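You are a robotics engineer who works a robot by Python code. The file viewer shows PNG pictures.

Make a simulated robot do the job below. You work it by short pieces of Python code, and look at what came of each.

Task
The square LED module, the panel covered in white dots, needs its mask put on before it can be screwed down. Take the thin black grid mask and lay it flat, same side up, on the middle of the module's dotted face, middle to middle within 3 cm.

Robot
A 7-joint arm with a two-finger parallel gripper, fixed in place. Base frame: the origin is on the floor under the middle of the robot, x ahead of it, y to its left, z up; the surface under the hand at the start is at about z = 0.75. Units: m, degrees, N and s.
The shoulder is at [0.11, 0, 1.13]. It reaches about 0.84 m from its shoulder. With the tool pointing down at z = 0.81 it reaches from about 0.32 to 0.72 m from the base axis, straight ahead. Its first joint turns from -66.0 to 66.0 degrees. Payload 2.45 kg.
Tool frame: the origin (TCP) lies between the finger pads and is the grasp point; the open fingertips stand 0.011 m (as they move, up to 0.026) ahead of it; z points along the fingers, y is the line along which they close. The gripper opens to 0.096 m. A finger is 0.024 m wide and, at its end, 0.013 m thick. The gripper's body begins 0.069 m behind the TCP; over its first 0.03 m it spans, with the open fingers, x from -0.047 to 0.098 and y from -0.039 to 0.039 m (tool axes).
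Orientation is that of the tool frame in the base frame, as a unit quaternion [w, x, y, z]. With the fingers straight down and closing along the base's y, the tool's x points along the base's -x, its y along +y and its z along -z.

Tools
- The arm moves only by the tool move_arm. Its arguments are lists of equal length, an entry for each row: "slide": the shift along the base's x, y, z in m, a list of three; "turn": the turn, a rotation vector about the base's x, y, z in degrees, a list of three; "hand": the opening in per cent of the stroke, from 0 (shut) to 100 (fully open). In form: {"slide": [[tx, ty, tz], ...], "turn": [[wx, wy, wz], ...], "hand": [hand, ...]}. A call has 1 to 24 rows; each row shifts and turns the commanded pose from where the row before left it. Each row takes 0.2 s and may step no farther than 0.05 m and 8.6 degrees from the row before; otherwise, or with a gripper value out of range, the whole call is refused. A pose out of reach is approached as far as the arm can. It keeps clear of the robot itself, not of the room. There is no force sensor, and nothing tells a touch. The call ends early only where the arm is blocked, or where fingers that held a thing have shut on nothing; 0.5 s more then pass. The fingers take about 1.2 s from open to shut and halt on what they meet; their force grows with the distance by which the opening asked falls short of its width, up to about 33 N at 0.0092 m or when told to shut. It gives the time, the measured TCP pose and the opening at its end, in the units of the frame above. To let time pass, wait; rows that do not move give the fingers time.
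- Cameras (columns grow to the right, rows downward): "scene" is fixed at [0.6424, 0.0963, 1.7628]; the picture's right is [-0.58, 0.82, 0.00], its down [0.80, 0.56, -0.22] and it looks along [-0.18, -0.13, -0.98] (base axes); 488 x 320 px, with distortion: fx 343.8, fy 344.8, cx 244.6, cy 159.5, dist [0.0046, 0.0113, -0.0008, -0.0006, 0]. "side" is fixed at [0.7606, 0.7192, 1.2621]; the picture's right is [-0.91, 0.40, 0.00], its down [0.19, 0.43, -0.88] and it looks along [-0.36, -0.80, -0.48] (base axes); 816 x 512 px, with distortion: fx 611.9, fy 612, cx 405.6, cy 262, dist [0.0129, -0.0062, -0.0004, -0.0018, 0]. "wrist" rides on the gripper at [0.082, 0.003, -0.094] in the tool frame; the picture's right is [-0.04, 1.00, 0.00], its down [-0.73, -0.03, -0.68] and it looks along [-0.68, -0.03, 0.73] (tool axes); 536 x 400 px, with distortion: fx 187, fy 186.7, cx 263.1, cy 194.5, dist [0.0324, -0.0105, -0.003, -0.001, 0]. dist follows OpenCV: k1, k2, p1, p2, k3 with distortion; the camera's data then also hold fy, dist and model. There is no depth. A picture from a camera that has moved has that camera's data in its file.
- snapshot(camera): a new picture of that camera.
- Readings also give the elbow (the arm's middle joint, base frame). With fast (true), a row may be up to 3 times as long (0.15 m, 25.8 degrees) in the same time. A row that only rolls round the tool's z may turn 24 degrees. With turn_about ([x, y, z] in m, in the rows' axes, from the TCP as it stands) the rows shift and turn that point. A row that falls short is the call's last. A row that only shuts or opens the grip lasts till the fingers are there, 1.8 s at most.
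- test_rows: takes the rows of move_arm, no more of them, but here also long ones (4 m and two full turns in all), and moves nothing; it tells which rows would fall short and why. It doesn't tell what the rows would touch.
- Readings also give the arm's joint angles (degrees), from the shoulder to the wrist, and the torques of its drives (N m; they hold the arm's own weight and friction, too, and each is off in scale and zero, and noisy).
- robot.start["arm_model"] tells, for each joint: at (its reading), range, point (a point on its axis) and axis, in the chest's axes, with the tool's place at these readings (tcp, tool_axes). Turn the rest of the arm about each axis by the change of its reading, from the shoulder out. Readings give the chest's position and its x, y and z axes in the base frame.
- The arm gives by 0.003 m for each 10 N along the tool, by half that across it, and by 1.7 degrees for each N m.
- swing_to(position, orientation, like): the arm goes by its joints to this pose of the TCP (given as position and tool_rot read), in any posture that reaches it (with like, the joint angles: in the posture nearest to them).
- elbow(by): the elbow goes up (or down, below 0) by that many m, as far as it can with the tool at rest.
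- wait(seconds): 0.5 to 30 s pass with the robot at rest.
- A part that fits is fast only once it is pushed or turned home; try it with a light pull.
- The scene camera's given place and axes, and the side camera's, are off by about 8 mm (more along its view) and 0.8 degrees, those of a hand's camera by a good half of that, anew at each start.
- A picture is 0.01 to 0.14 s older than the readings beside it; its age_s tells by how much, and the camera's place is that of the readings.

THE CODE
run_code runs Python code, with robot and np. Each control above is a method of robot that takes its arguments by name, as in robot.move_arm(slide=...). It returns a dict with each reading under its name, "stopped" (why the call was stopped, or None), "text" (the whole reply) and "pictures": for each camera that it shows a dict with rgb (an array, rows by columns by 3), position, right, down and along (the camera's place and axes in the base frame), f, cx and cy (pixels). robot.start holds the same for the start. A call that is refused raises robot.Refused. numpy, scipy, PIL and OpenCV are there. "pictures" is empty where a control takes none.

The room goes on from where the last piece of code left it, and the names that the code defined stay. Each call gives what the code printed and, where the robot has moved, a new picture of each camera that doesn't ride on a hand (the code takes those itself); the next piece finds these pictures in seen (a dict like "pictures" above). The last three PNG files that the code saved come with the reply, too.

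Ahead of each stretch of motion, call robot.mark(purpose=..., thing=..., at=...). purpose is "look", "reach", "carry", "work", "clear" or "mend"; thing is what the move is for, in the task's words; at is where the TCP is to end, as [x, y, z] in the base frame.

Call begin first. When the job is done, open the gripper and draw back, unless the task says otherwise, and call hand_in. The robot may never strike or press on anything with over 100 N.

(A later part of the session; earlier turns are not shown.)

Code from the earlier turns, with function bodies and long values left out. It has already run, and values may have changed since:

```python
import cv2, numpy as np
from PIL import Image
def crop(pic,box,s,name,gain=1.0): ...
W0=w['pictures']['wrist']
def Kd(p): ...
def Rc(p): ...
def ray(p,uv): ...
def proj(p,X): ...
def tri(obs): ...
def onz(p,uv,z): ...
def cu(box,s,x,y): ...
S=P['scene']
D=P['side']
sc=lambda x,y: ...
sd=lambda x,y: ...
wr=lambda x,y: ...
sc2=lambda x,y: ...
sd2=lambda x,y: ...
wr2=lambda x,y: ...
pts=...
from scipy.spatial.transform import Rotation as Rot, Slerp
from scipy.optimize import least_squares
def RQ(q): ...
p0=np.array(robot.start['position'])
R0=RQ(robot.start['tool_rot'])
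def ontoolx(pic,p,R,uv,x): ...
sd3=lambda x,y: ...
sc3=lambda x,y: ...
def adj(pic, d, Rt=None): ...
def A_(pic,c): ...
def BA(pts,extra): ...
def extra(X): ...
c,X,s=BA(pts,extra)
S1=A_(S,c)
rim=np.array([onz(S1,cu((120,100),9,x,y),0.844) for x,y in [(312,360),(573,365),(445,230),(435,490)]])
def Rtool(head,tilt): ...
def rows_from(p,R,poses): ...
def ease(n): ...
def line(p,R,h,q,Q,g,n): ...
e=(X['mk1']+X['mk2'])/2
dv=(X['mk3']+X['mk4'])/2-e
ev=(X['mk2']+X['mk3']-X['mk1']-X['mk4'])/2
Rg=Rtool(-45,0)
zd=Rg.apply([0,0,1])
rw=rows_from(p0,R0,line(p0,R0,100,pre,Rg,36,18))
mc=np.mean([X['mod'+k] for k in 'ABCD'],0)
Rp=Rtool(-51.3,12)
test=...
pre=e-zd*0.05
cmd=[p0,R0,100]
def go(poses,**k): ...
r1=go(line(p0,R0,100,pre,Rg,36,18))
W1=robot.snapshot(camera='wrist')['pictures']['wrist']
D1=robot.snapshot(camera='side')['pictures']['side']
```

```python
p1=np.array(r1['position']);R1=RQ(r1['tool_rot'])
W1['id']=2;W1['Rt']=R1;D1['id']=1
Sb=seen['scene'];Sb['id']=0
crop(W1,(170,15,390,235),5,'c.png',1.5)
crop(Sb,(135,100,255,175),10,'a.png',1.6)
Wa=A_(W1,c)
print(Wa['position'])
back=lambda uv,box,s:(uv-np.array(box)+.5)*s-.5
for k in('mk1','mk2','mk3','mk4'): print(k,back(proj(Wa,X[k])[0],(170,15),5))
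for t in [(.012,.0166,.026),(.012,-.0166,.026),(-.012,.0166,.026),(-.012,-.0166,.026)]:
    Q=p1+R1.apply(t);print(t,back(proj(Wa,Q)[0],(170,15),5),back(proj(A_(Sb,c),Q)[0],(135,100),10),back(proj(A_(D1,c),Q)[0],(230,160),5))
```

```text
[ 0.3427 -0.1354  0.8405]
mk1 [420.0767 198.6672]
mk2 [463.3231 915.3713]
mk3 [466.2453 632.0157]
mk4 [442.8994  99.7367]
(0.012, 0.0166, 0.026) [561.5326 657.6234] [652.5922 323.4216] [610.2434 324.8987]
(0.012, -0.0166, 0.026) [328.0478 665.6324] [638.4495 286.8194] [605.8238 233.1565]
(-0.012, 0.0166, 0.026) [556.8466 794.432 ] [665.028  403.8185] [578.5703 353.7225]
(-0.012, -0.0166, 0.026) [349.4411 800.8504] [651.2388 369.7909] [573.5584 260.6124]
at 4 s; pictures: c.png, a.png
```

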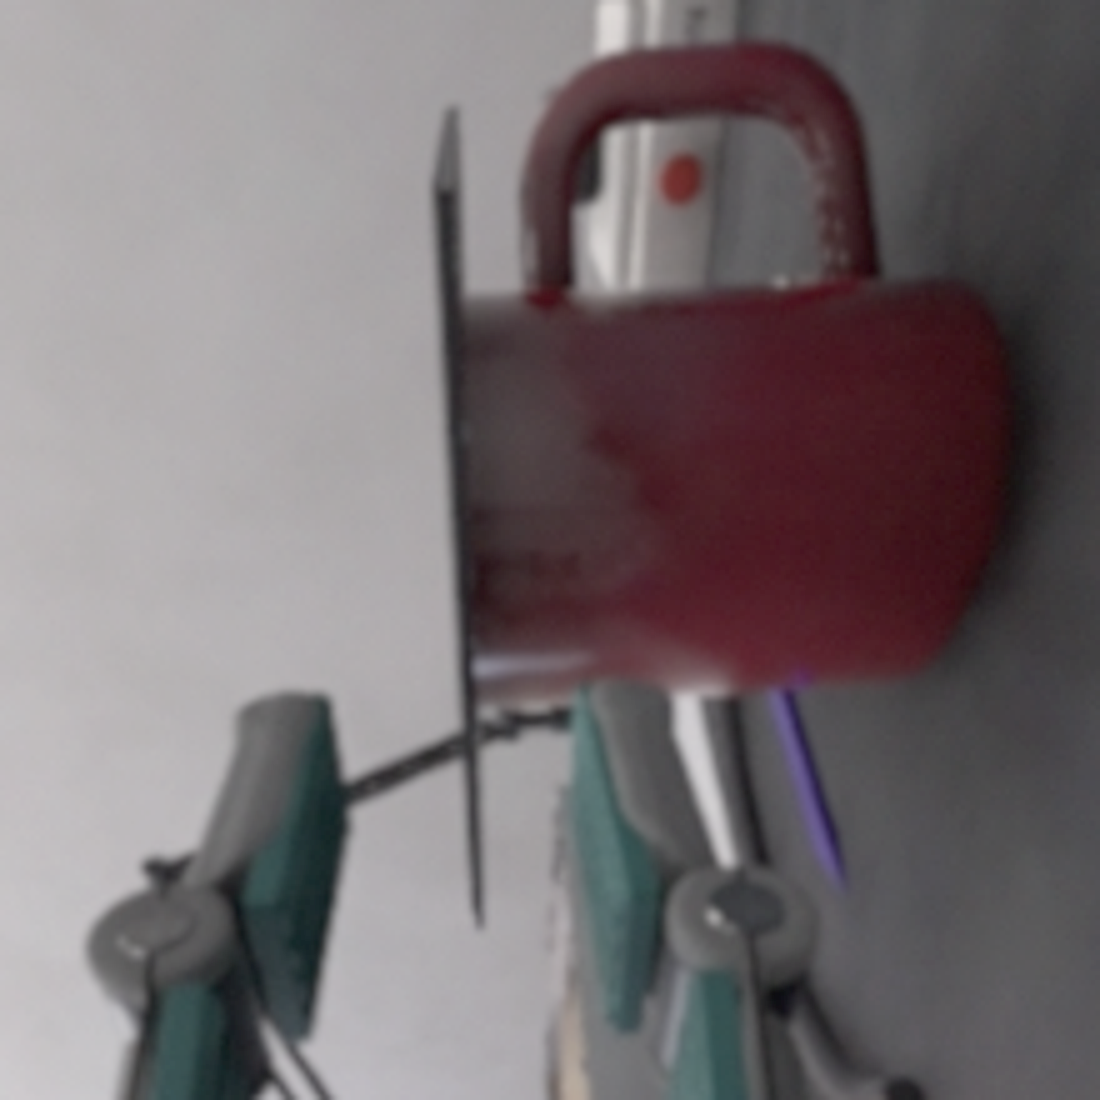

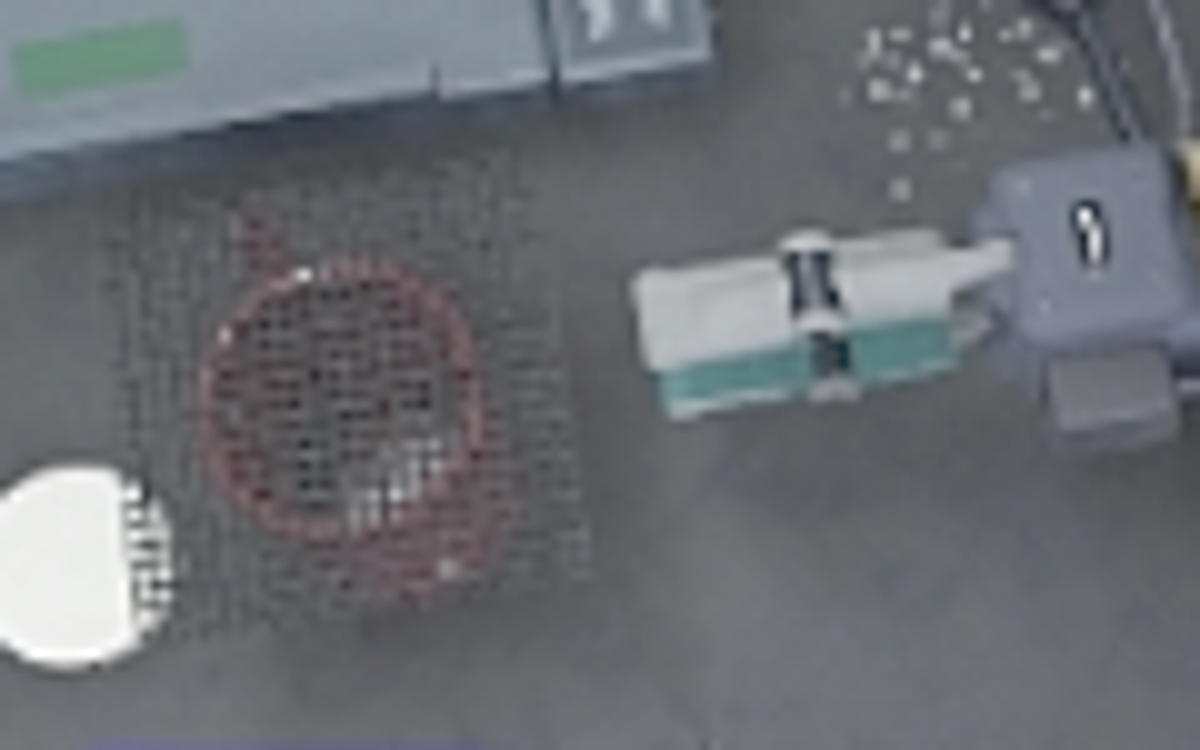

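```python
w1=lambda x,y:(W1,cu((170,15),5,x,y)); s1=lambda x,y:(Sb,cu((135,100),10,x,y)); d1=lambda x,y:(D1,cu((230,160),5,x,y))
pts['mk1']=pts['mk1'][:3]+[w1(438,188)];pts['mk2']=pts['mk2'][:3]+[w1(480,930)];pts['mk4']=pts['mk4'][:3]+[w1(453,103)]
pts['u1']=[s1(822,325),d1(707,237)]   # upper knuckle, -x side
pts['u2']=[s1(836,392),d1(710,411)]   # lower knuckle, -x side
pts['u3']=[s1(806,240),w1(155,928)]   # upper knuckle, +x side
pts['tipL']=[s1(664,403),d1(580,353),w1(568,820)]
pts['red']=[sd(611,20),w1(681,180),wr2(258,809)]
def extra2(X):
    r=extra(X)
    k=[R1.inv().apply(X[n]-p1) for n in('u1','u2','u3','tipL')]
    r+=[(k[0][1]+k[1][1])/.001,(k[0][0]+k[2][0])/.001,(k[0][1]-k[2][1])/.001,(k[0][0]-k[1][0])/.001,(k[0][2]-k[1][2])/.001,(k[0][2]-k[2][2])/.001]
    r+=[(k[3][0]+.012)/.001,(k[3][2]-.0255)/.001]
    return r
c,X,s=BA(pts,extra2)
print(c.reshape(3,6)[:,:3],np.degrees(c.reshape(3,6)[:,3:]),s.cost)
for k in X: print(k,X[k],R1.inv().apply(X[k]-p1))
Wa=A_(W1,c)
for n,(x,y),tx in [('up tip',(330,695),.012),('lo tip',(574,686),.012),('up tip far',(350,825),-.012),('lo tip far',(568,820),-.012),('up kn',(155,928),.015),('lo kn',(745,903),.015),('lo kn out',(817,925),.014),('lo tip out',(668,695),.011)]:
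    print(n,ontoolx(Wa,p1,R1,w1(x,y)[1],tx))
```

```text
[[ 0.0015  0.      0.0003]
 [ 0.003  -0.002  -0.0063]
 [-0.0019  0.0019  0.0019]] [[ 0.1068  0.37    0.0429]
 [-0.3122 -0.2163  0.1354]
 [-0.0085 -0.195   0.0225]] 19.45048681951225
modA [ 0.5912 -0.0297  0.8252] [-0.1717  0.0218  0.0074]
modB [0.434  0.1658 0.8253] [-0.1998  0.0202 -0.2419]
modC [0.6275 0.3224 0.8252] [-0.4472  0.0205 -0.2148]
modD [0.784  0.1304 0.825 ] [-0.4211  0.0223  0.0315]
mk1 [ 0.4559 -0.2268  0.8456] [0.0635 0.0016 0.0503]
mk2 [ 0.5432 -0.1375  0.8452] [-0.0614  0.002   0.0494]
mk3 [ 0.6293 -0.2265  0.8455] [-0.0588  0.0025  0.1731]
mk4 [ 0.5428 -0.3143  0.8456] [0.0644 0.0023 0.1736]
pen1 [ 0.5918 -0.1447  0.752 ] [-0.0904  0.0955  0.0883]
lid [ 0.6218 -0.2903  0.7575] [-0.0082  0.0908  0.2122]
rim [ 0.5423 -0.2281  0.8437] [0.0036 0.0039 0.1125]
glue [0.4014 0.0245 0.7662] [-0.0765  0.0797 -0.1658]
k1 [0.4759 0.0719 1.0987] [-0.1627 -0.2527 -0.1443]
k2 [ 0.4743 -0.0566  1.0979] [-0.0705 -0.2513 -0.0549]
k3 [0.4485 0.0701 1.0981] [-0.1422 -0.2522 -0.1624]
k4 [ 0.4512 -0.056   1.0973] [-0.0545 -0.2508 -0.0717]
u1 [ 0.4569 -0.1216  0.8769] [-0.0119 -0.0302 -0.0229]
u2 [ 0.4575 -0.1218  0.8164] [-0.0122  0.0304 -0.0227]
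u3 [ 0.4402 -0.1385  0.8765] [ 0.0119 -0.0297 -0.0229]
tipL [ 0.4909 -0.1547  0.8294] [-0.0124  0.0177  0.0242]
red [ 0.6912 -0.4135  0.7658] [0.0303 0.0833 0.3483]
up tip [ 0.012  -0.0162  0.0223]
lo tip [0.012  0.0175 0.0224]
up tip far [-0.012  -0.0166  0.0237]
lo tip far [-0.012   0.0176  0.0232]
up kn [ 0.015  -0.028  -0.0262]
lo kn [ 0.015   0.0302 -0.0251]
lo kn out [ 0.014   0.0367 -0.0274]
lo tip out [0.011  0.0302 0.0208]
at 4 s; pictures: none, as the robot has not moved
```

```python
g=pre+zd*0.040+Rg.apply([0.0015,0,0]); g[2]=0.8465
robot.mark(purpose='reach',thing='thin black grid mask',at=[float(a) for a in g])
r2=go(line(pre,Rg,36,g,Rg,20,5))
W2=robot.snapshot(camera='wrist')['pictures']['wrist']
crop(W2,(170,15,390,235),5,'c.png',1.5)
S2=robot.snapshot(camera='scene')['pictures']['scene']
crop(S2,(135,100,255,175),10,'a.png',1.6)
```

```text
clock: 6.0
position: [0.4927, -0.176, 0.8463]
tool_rot: [-0.273, 0.271, -0.651, 0.654]
width: 0.0182
joint angles: [-34.3, 96.1, -29.2, 118.4, -113.8, 71.7, 131.2]
joint torques: [0.16, -8.47, -4.05, 2.86, 1.03, 1.04, -0.01]
elbow: [0.3826, 0.1689, 1.0734]
joints allow a turn about the tool's z of: [70.0, -310.0]
chest position: [0.11, 0.0005, 1.1302]
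chest axes: [[1.0, 0.0, 0.0], [0.0, 1.0, 0.0], [0.0, 0.0, 1.0]]
at 6 s; pictures: scene, side, c.png, a.png
```

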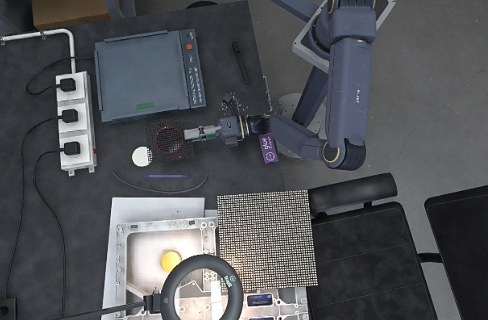

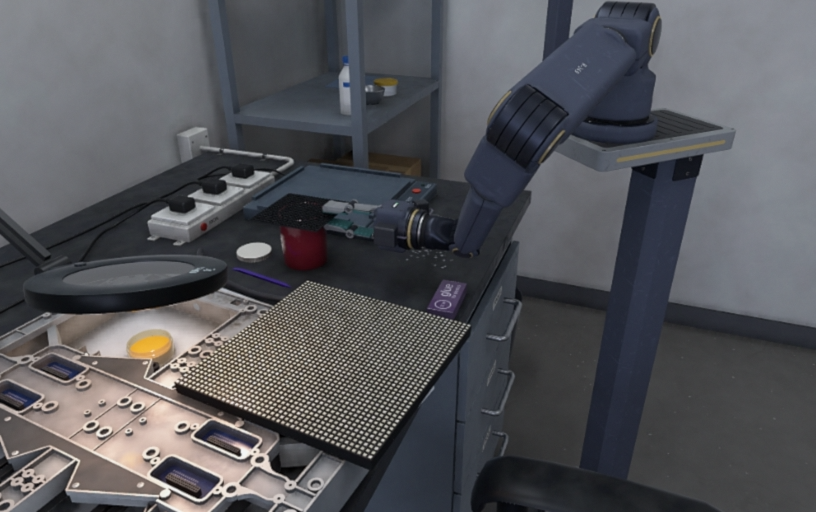

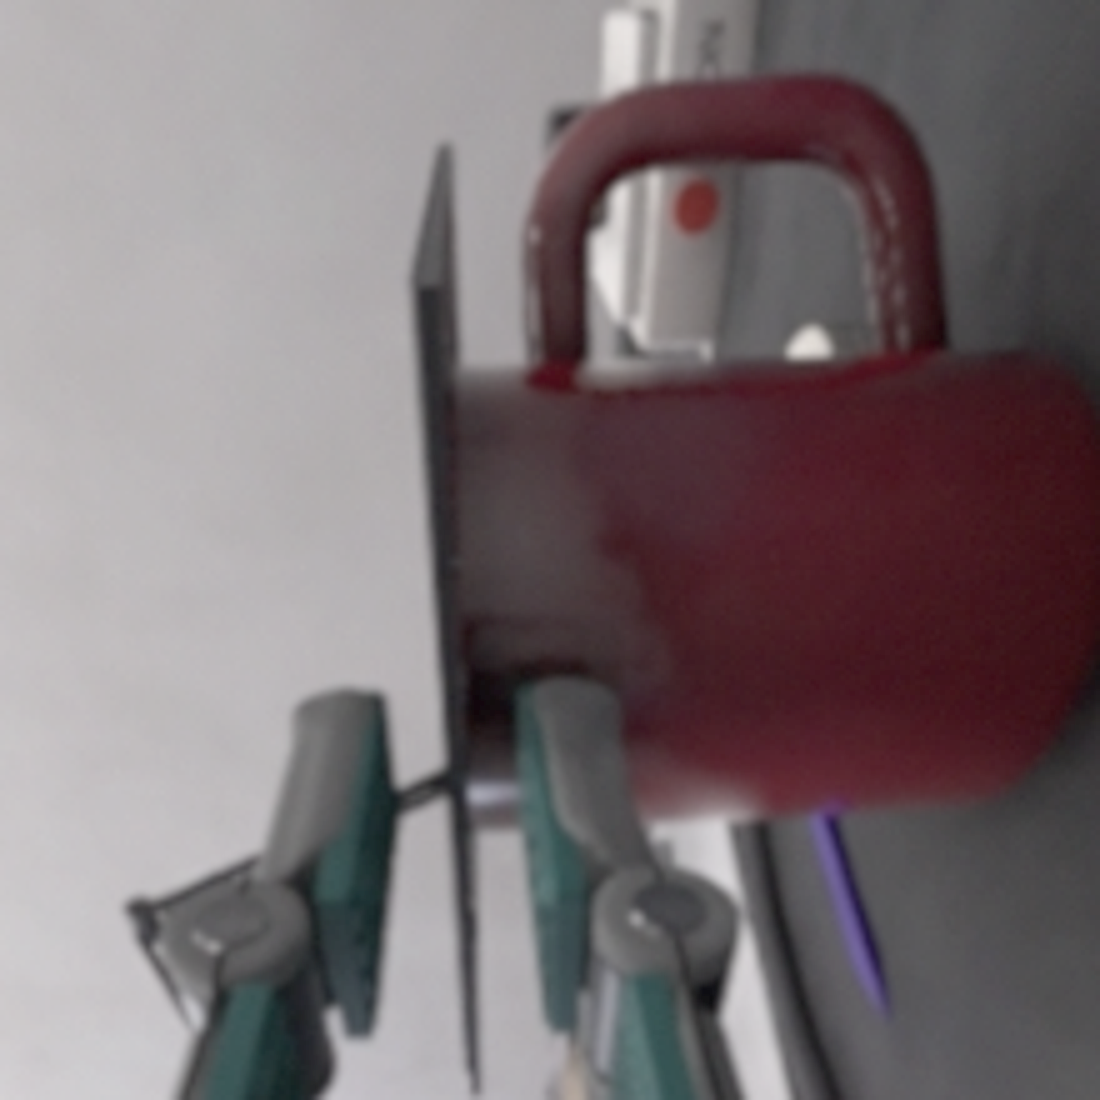

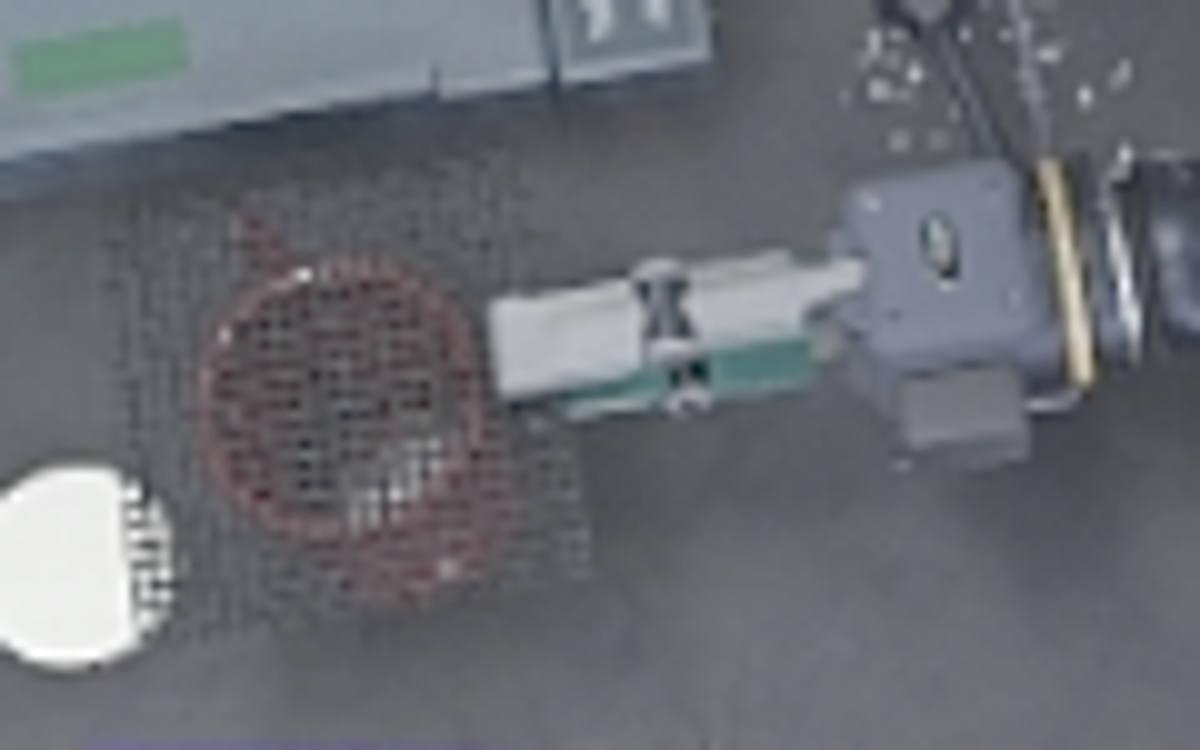

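```python
r3=go([(g,Rg,0)])
W3=robot.snapshot(camera='wrist')['pictures']['wrist']
crop(W3,(170,25,390,245),5,'c.png',1.5)
mc=np.mean([X['mod'+k] for k in 'ABCD'],0)
v=X['modA']+X['modD']-X['modB']-X['modC'];v2=X['modC']+X['modD']-X['modB']-X['modA']
print(mc,np.degrees(np.arctan2(v[1],v[0])),np.degrees(np.arctan2(v2[1],v2[0]))-90)
```

```text
clock: 7.0
position: [0.4927, -0.176, 0.8464]
tool_rot: [-0.273, 0.27, -0.651, 0.655]
width: 0.0033
joint angles: [-34.3, 96.1, -29.2, 118.4, -113.8, 71.7, 131.2]
joint torques: [0.17, -8.27, -3.98, 2.79, 0.99, 0.99, -0.02]
elbow: [0.3826, 0.1689, 1.0734]
joints allow a turn about the tool's z of: [70.0, -310.0]
chest position: [0.11, 0.0005, 1.1302]
chest axes: [[1.0, 0.0, 0.0], [0.0, 1.0, 0.0], [0.0, 0.0, 1.0]]
[0.6092 0.1472 0.8252] -51.00398553470717 -50.65896311841362
at 7 s; pictures: scene, side, c.png
```

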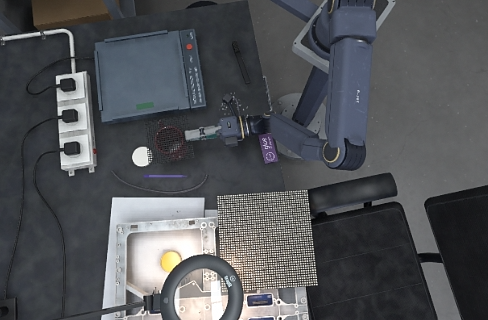

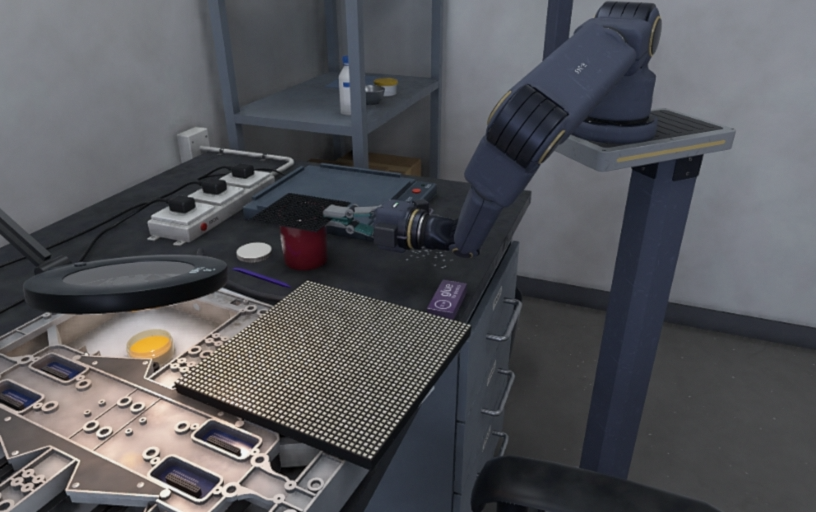

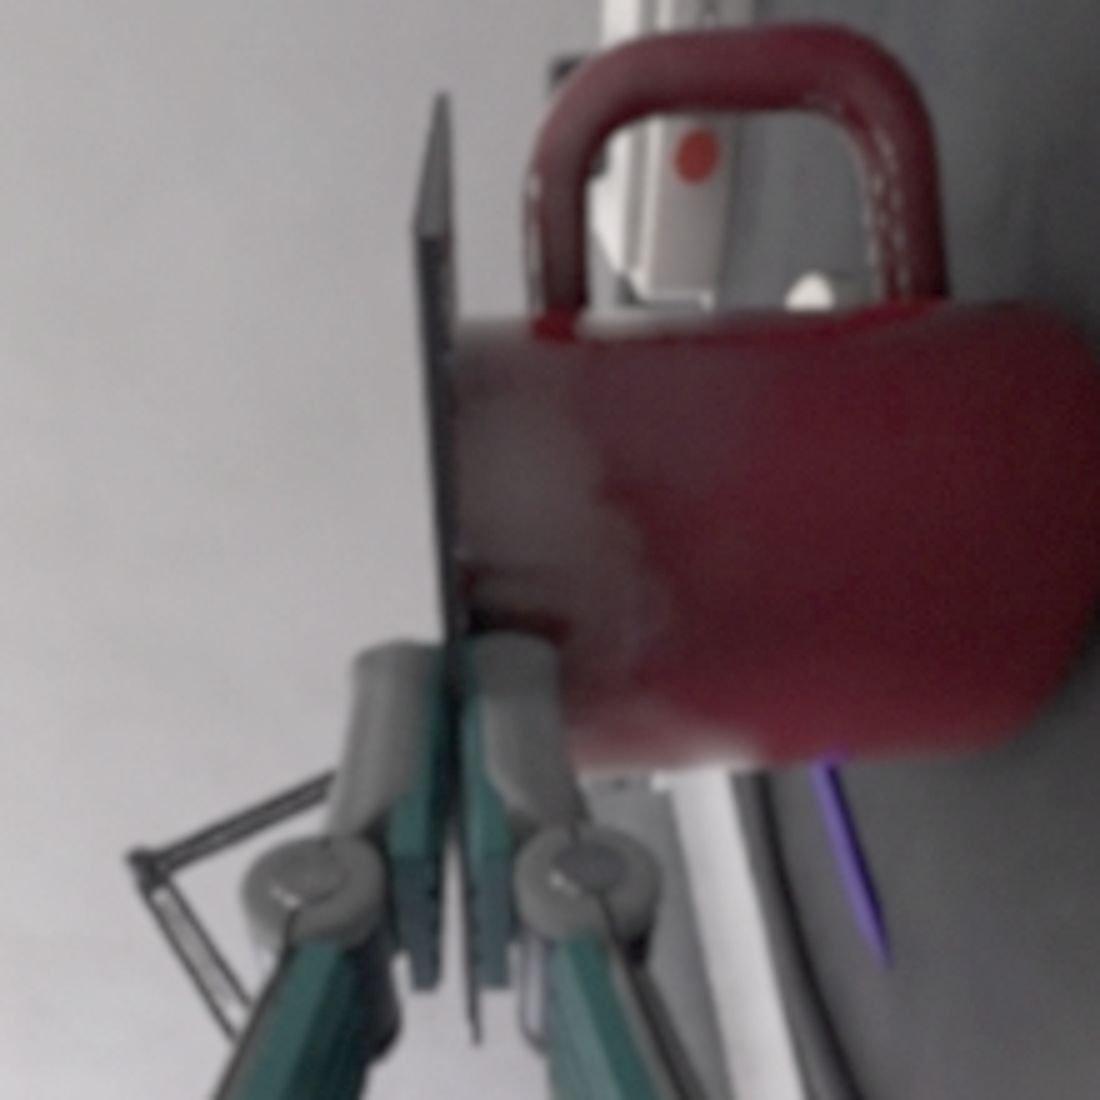

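```python
HD=-51.0
Rp=Rtool(HD,13); hd=np.array([np.cos(np.radians(HD)),np.sin(np.radians(HD)),0])
far=mc+hd*(0.062+0.003)+[0,0,0.001]
place=far-Rp.apply([0,0,0.134]); hov=place+[0,0,0.014]
print(place)
B=[g,g+[0,0,0.075],g+[0,0.05,0.07],hov+[-0.015,-0.02,0.04],hov]
from math import comb
def bez(B,u): n=len(B)-1; return sum(comb(n,i)*u**i*(1-u)**(n-i)*np.array(b) for i,b in enumerate(B))
sp=Slerp([0,1],Rot.concatenate([Rg,Rp]))
ss=lambda t:(lambda a:a*a*(3-2*a))(np.clip(t,0,1))
poses=[(bez(B,u),sp(ss((u-.15)/.8)),0) for u in ease(22)]
for q,Q,_ in poses: print(q,q+Q.apply([-.0625,0,.134]),q+Q.apply([-.047,.04,-.07]))
rw=rows_from(cmd[0],cmd[1],poses);print(max(np.linalg.norm(rw['slide'],axis=1)))
t=robot.test_rows(**rw)['text'];print(t)
if 'every row is in reach' in t:
    robot.mark(purpose='carry',thing='thin black grid mask',at=[float(a) for a in place])
    r4=go(poses)
    W4=robot.snapshot(camera='wrist')['pictures']['wrist']
    crop(W4,(170,25,390,245),5,'c.png',1.3)
    D4=robot.snapshot(camera='side')['pictures']['side']
    crop(D4,(160,230,520,480),4,'b.png',1.3)
```

```text
[0.5679 0.1982 0.8563]
[ 0.4934 -0.1758  0.8483] [ 0.6323 -0.2263  0.8483] [ 0.4771 -0.093   0.8083]
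[ 0.4934 -0.1756  0.8532] [ 0.6323 -0.2262  0.8532] [ 0.4771 -0.0929  0.8132]
[ 0.4934 -0.1749  0.8605] [ 0.6323 -0.2255  0.8605] [ 0.4771 -0.0922  0.8205]
[ 0.4935 -0.173   0.8692] [ 0.6325 -0.2236  0.8692] [ 0.4773 -0.0903  0.8292]
[ 0.4939 -0.169   0.8783] [ 0.6328 -0.2195  0.8783] [ 0.4776 -0.0862  0.8383]
[ 0.4946 -0.1616  0.8871] [ 0.6336 -0.2123  0.8869] [ 0.4784 -0.0789  0.8471]
[ 0.4961 -0.1498  0.8948] [ 0.6349 -0.2009  0.8937] [ 0.4799 -0.0668  0.8553]
[ 0.4985 -0.1326  0.901 ] [ 0.6369 -0.1845  0.8982] [ 0.4825 -0.0491  0.8625]
[ 0.5021 -0.1092  0.9054] [ 0.64   -0.1623  0.9001] [ 0.4863 -0.0251  0.8684]
[ 0.5069 -0.0798  0.9081] [ 0.6441 -0.1343  0.8995] [0.4915 0.0052 0.8728]
[ 0.5129 -0.0452  0.9089] [ 0.6492 -0.1011  0.8968] [0.498  0.0407 0.8757]
[ 0.52   -0.0067  0.9082] [ 0.6553 -0.0642  0.8922] [0.5056 0.0801 0.8771]
[0.5277 0.0334 0.9061] [ 0.6619 -0.0255  0.8863] [0.5139 0.121  0.877 ]
[0.5357 0.0726 0.9027] [0.6689 0.0126 0.8796] [0.5224 0.1609 0.8755]
[0.5434 0.1085 0.8984] [0.6757 0.0477 0.8726] [0.5306 0.1973 0.8728]
[0.5504 0.1391 0.8934] [0.6819 0.0776 0.8655] [0.5379 0.2282 0.869 ]
[0.5563 0.1629 0.8881] [0.6874 0.101  0.8589] [0.5441 0.2523 0.8644]
[0.5609 0.1796 0.8828] [0.6917 0.1176 0.8529] [0.5488 0.2692 0.8595]
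[0.5642 0.19   0.8779] [0.695  0.1279 0.8478] [0.5522 0.2796 0.8547]
[0.5664 0.1954 0.8739] [0.6971 0.1333 0.8438] [0.5543 0.285  0.8507]
[0.5675 0.1976 0.8713] [0.6983 0.1355 0.8411] [0.5555 0.2872 0.8481]
[0.5679 0.1982 0.8703] [0.6986 0.136  0.8402] [0.5558 0.2878 0.8471]
0.040884831150997135
every row is in reach
clock: 11.6
position: [0.5663, 0.1978, 0.8707]
tool_rot: [0.208, -0.261, 0.739, -0.586]
width: 0.0033
joint angles: [-53.8, 78.6, -9.0, 73.7, -67.9, 77.0, 60.3]
joint torques: [-0.09, -13.26, -2.31, -1.55, -0.73, 1.1, 0.01]
elbow: [0.3024, 0.2557, 1.168]
joints allow a turn about the tool's z of: [110.0, -230.0]
chest position: [0.11, 0.0005, 1.1302]
chest axes: [[1.0, 0.0, 0.0], [0.0, 1.0, 0.0], [0.0, 0.0, 1.0]]
at 12 s; pictures: scene, side, c.png, b.png
```

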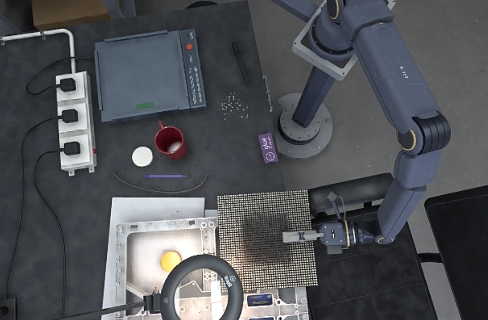

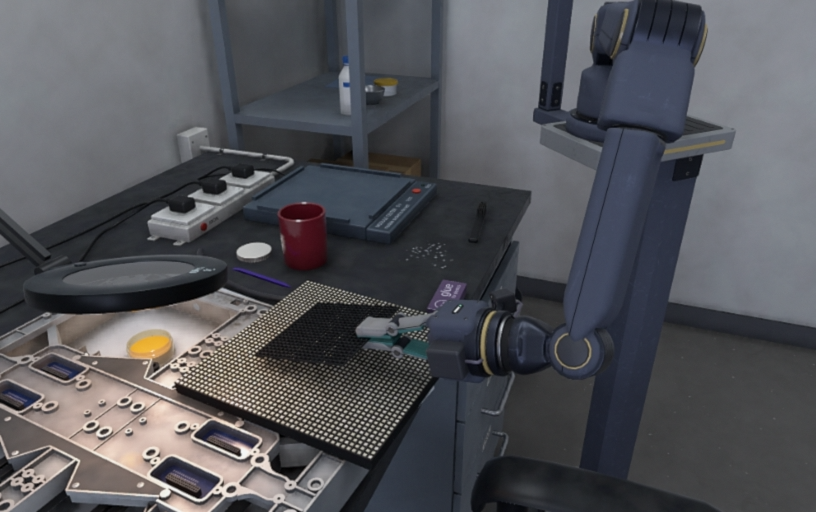

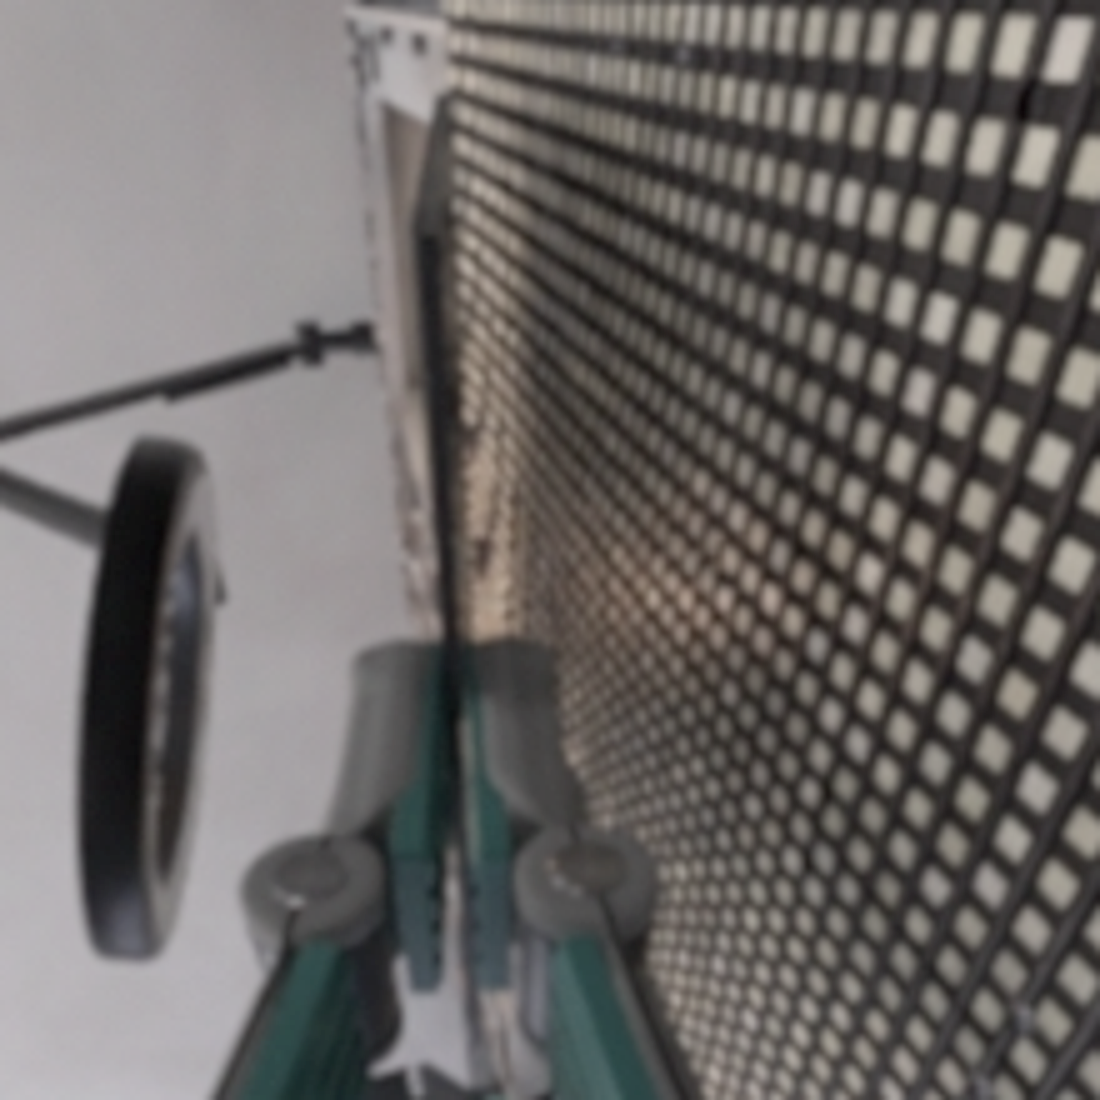

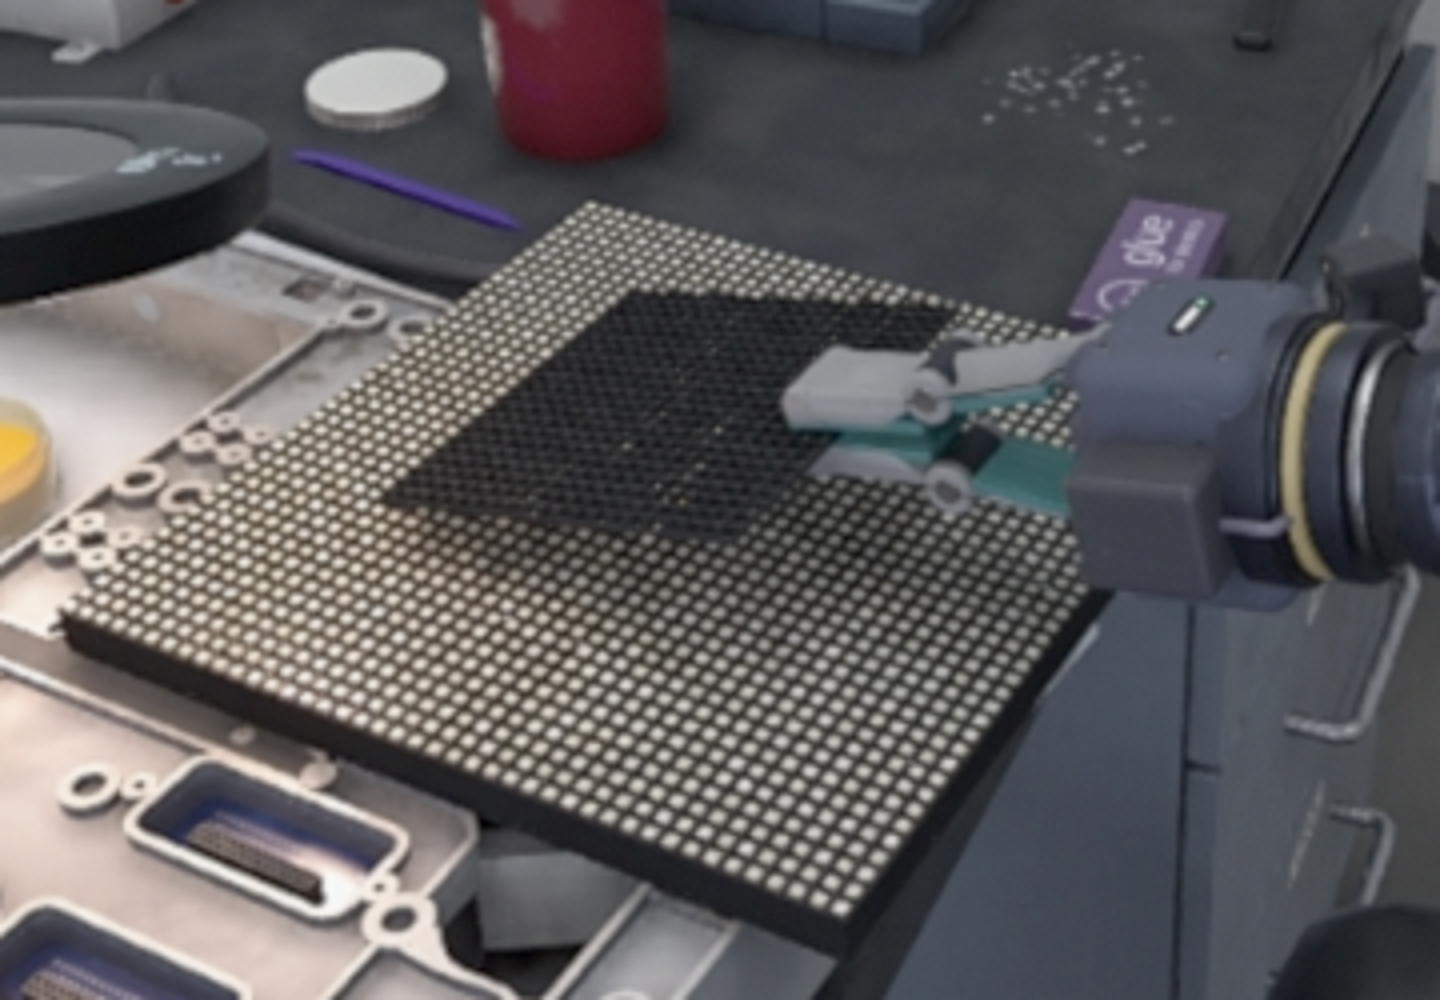

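```python
p4=np.array(r4['position']);R4=RQ(r4['tool_rot']);W4['id']=2;W4['Rt']=R4;D4['id']=1
Wa=A_(W4,c);Da=A_(D4,c);Sa=A_(S,c)
print((R4*Rp.inv()).as_rotvec(degrees=True),Wa['position'])
for t in [(.062,0,.010),(-.062,0,.010),(-.062,0,.134),(.062,0,.134)]:
    Q=p4+R4.apply(t);print(Q,back(proj(Da,Q)[0],(160,230),4))
dots={'a':[(1069,51),(1012,47),(963,43),(920,40),(882,36),(848,34)],'b':[(1033,162),(985,148),(942,137)],'c':[(1060,272),(1010,251),(965,232)]}
for k,l in dots.items():
    Q=np.array([onz(Wa,cu((170,25),5,*a),0.8252) for a in l]);print(k,np.linalg.norm(np.diff(Q,axis=0),axis=1),(Q-mc)@hd,(Q-mc)@np.cross([0,0,1],hd))
print([np.linalg.norm(X['mod'+a]-X['mod'+b]) for a,b in('AB','BC','CD','DA')])
# rectified top view from the side camera, for counting dots
def rect(pic,img,z,n=1000,half=.14):
    u=np.linspace(-half,half,n);U,V=np.meshgrid(u,u);nn=np.cross([0,0,1],hd)
    Q=mc+(-U.reshape(-1,1))*hd+V.reshape(-1,1)*nn;Q[:,2]=z
    uv=proj(pic,Q).astype(np.float32).reshape(n,n,2)
    return cv2.remap(img,uv[...,0],uv[...,1],cv2.INTER_CUBIC)
im=rect(Da,D['rgb'],.8252);Image.fromarray(im).save('a.png')
gq=im[100:900,100:900].mean(2)
for ax in(0,1):
    f=np.abs(np.fft.rfft(gq.mean(ax)-gq.mean(),16000));k=f[300:].argmax()+300;print('pitch',16000/k*.28/999)
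im=rect(Wa,W4['rgb'],.8252);Image.fromarray(im).save('b.png')
crop(W4,(0,0,536,400),2,'c.png',1.3)
```

```text
[ 0.1661  0.0216 -0.0259] [0.4468 0.2176 0.8852]
[0.5242 0.1512 0.8683] [962.2984 303.8319]
[0.6206 0.2292 0.8685] [736.844  534.4189]
[0.6966 0.1354 0.8403] [377.8379 495.5419]
[0.6002 0.0574 0.8401] [630.347  287.8193]
a [0.0061 0.006  0.0059 0.0058 0.0057] [-0.0825 -0.0764 -0.0704 -0.0645 -0.0586 -0.0529] [-0.0754 -0.0754 -0.0754 -0.0754 -0.0755 -0.0754]
b [0.0059 0.0058] [-0.0823 -0.0764 -0.0706] [-0.0692 -0.0695 -0.0696]
c [0.0059 0.0059] [-0.0886 -0.0827 -0.0768] [-0.0634 -0.0637 -0.0641]
[np.float64(0.2508825018839962), np.float64(0.24893982245014126), np.float64(0.24770333804252204), np.float64(0.2505559810389729)]
pitch 0.005947592154488707
pitch 0.0059554906832463275
at 12 s; pictures: a.png, b.png, c.png
```

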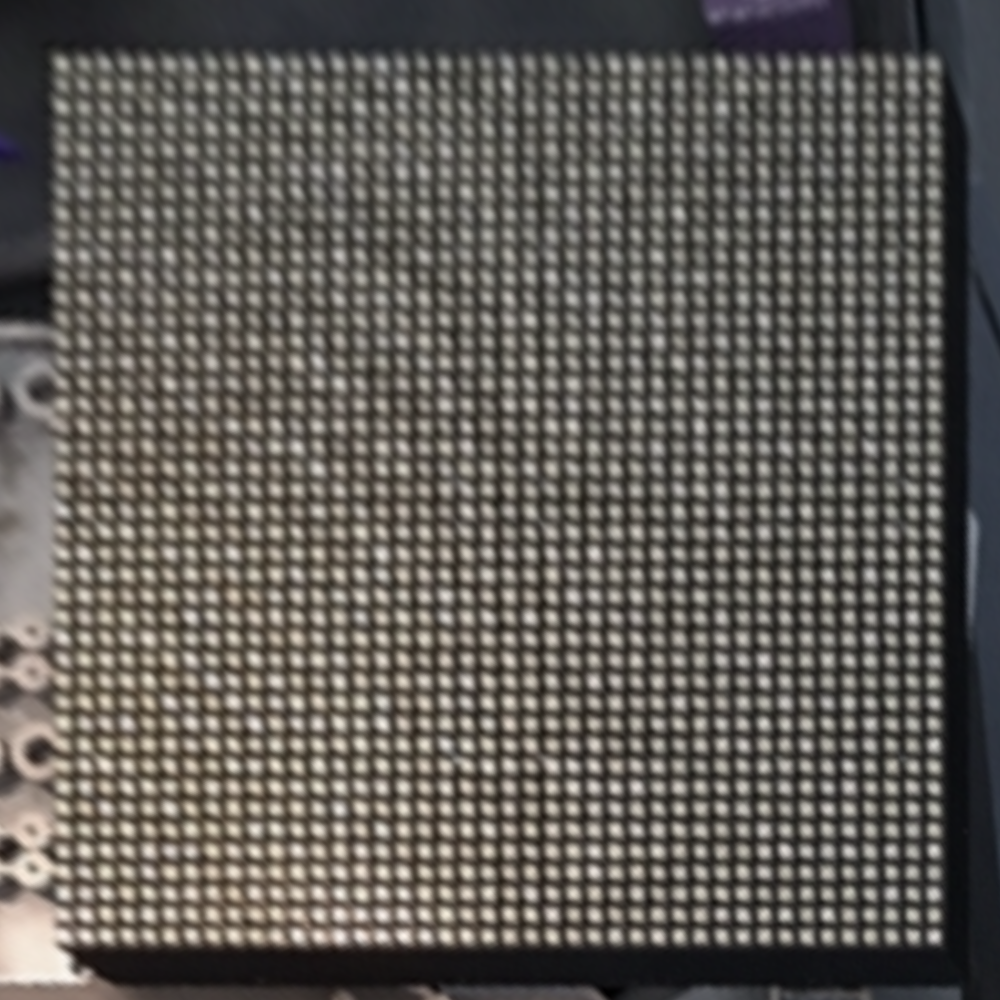

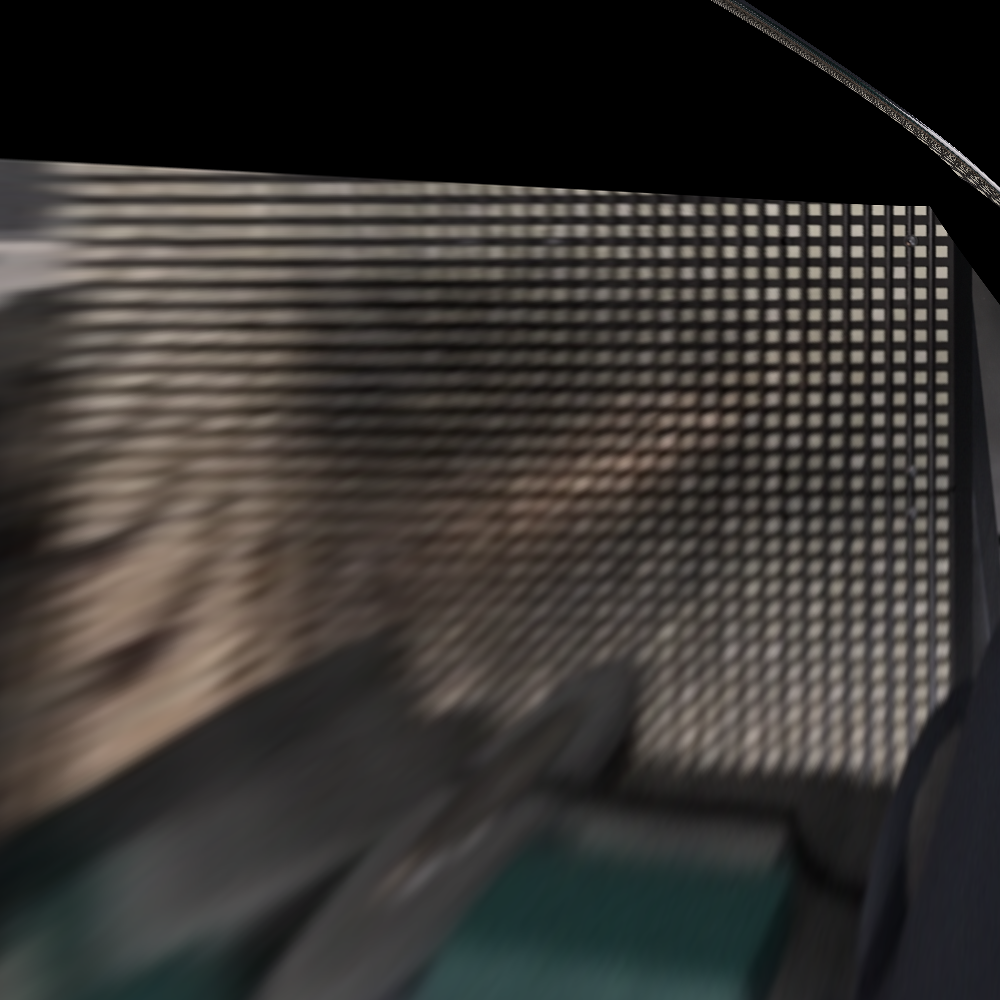

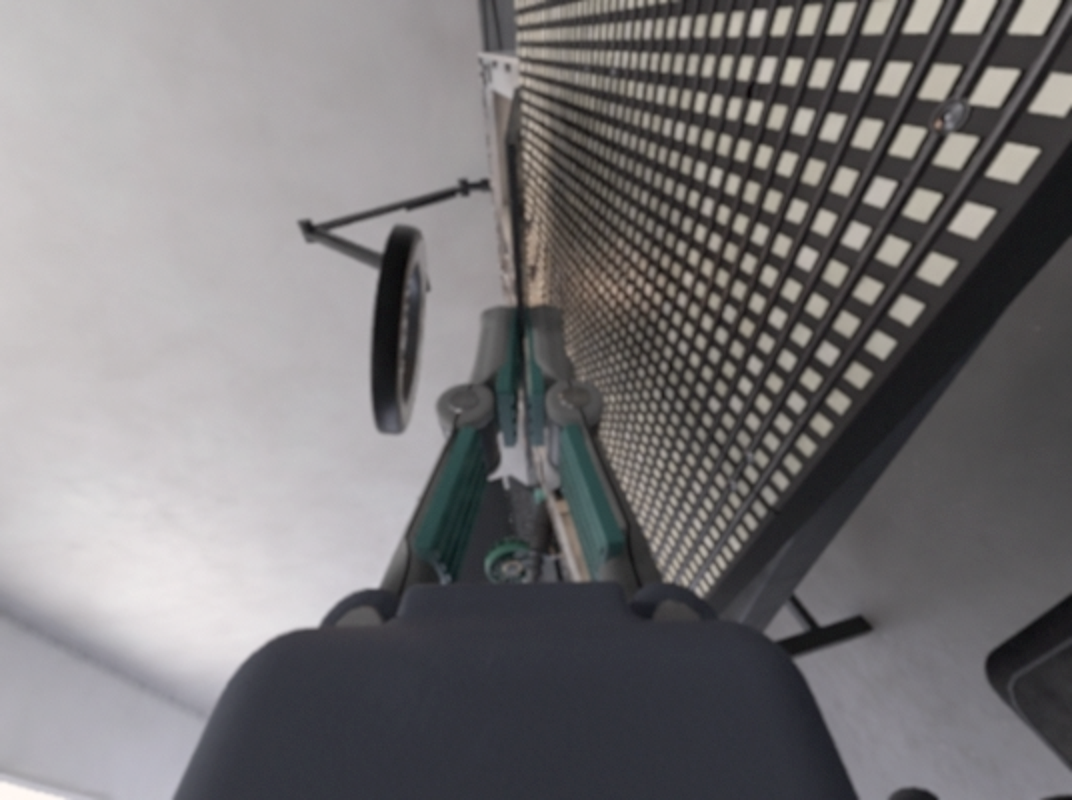

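```python
pl=place+[0.001,0.0005,0.0007]
robot.mark(purpose='carry',thing='thin black grid mask',at=[float(a) for a in pl])
r5=go(line(cmd[0],Rp,0,pl,Rp,0,4))
robot.mark(purpose='clear',thing='thin black grid mask',at=[float(a) for a in pl])
r5=go([(pl,Rp,16)])
W5=robot.snapshot(camera='wrist')['pictures']['wrist']
crop(W5,(170,25,390,245),5,'c.png',1.3)
D5=robot.snapshot(camera='side')['pictures']['side']
crop(D5,(160,230,520,480),4,'b.png',1.3)
```

```text
clock: 12.6
position: [0.568, 0.1987, 0.858]
tool_rot: [0.208, -0.26, 0.737, -0.588]
width: 0.0033
joint angles: [-53.7, 81.0, -9.0, 71.3, -67.7, 77.3, 60.2]
joint torques: [0.59, -12.52, -1.87, -2.02, -0.48, 0.96, -0.05]
elbow: [0.303, 0.2599, 1.1533]
joints allow a turn about the tool's z of: [110.0, -230.0]
chest position: [0.11, 0.0005, 1.1302]
chest axes: [[1.0, 0.0, 0.0], [0.0, 1.0, 0.0], [0.0, 0.0, 1.0]]
clock: 13.6
position: [0.5673, 0.1987, 0.8571]
tool_rot: [0.208, -0.26, 0.738, -0.587]
width: 0.0145
joint angles: [-53.7, 81.2, -9.0, 71.1, -67.7, 77.3, 60.2]
joint torques: [0.25, -13.5, -2.08, -1.63, -0.64, 1.14, -0.03]
elbow: [0.3055, 0.2576, 1.1518]
joints allow a turn about the tool's z of: [110.0, -230.0]
chest position: [0.11, 0.0005, 1.1302]
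chest axes: [[1.0, 0.0, 0.0], [0.0, 1.0, 0.0], [0.0, 0.0, 1.0]]
at 15 s; pictures: scene, side, c.png, b.png
```

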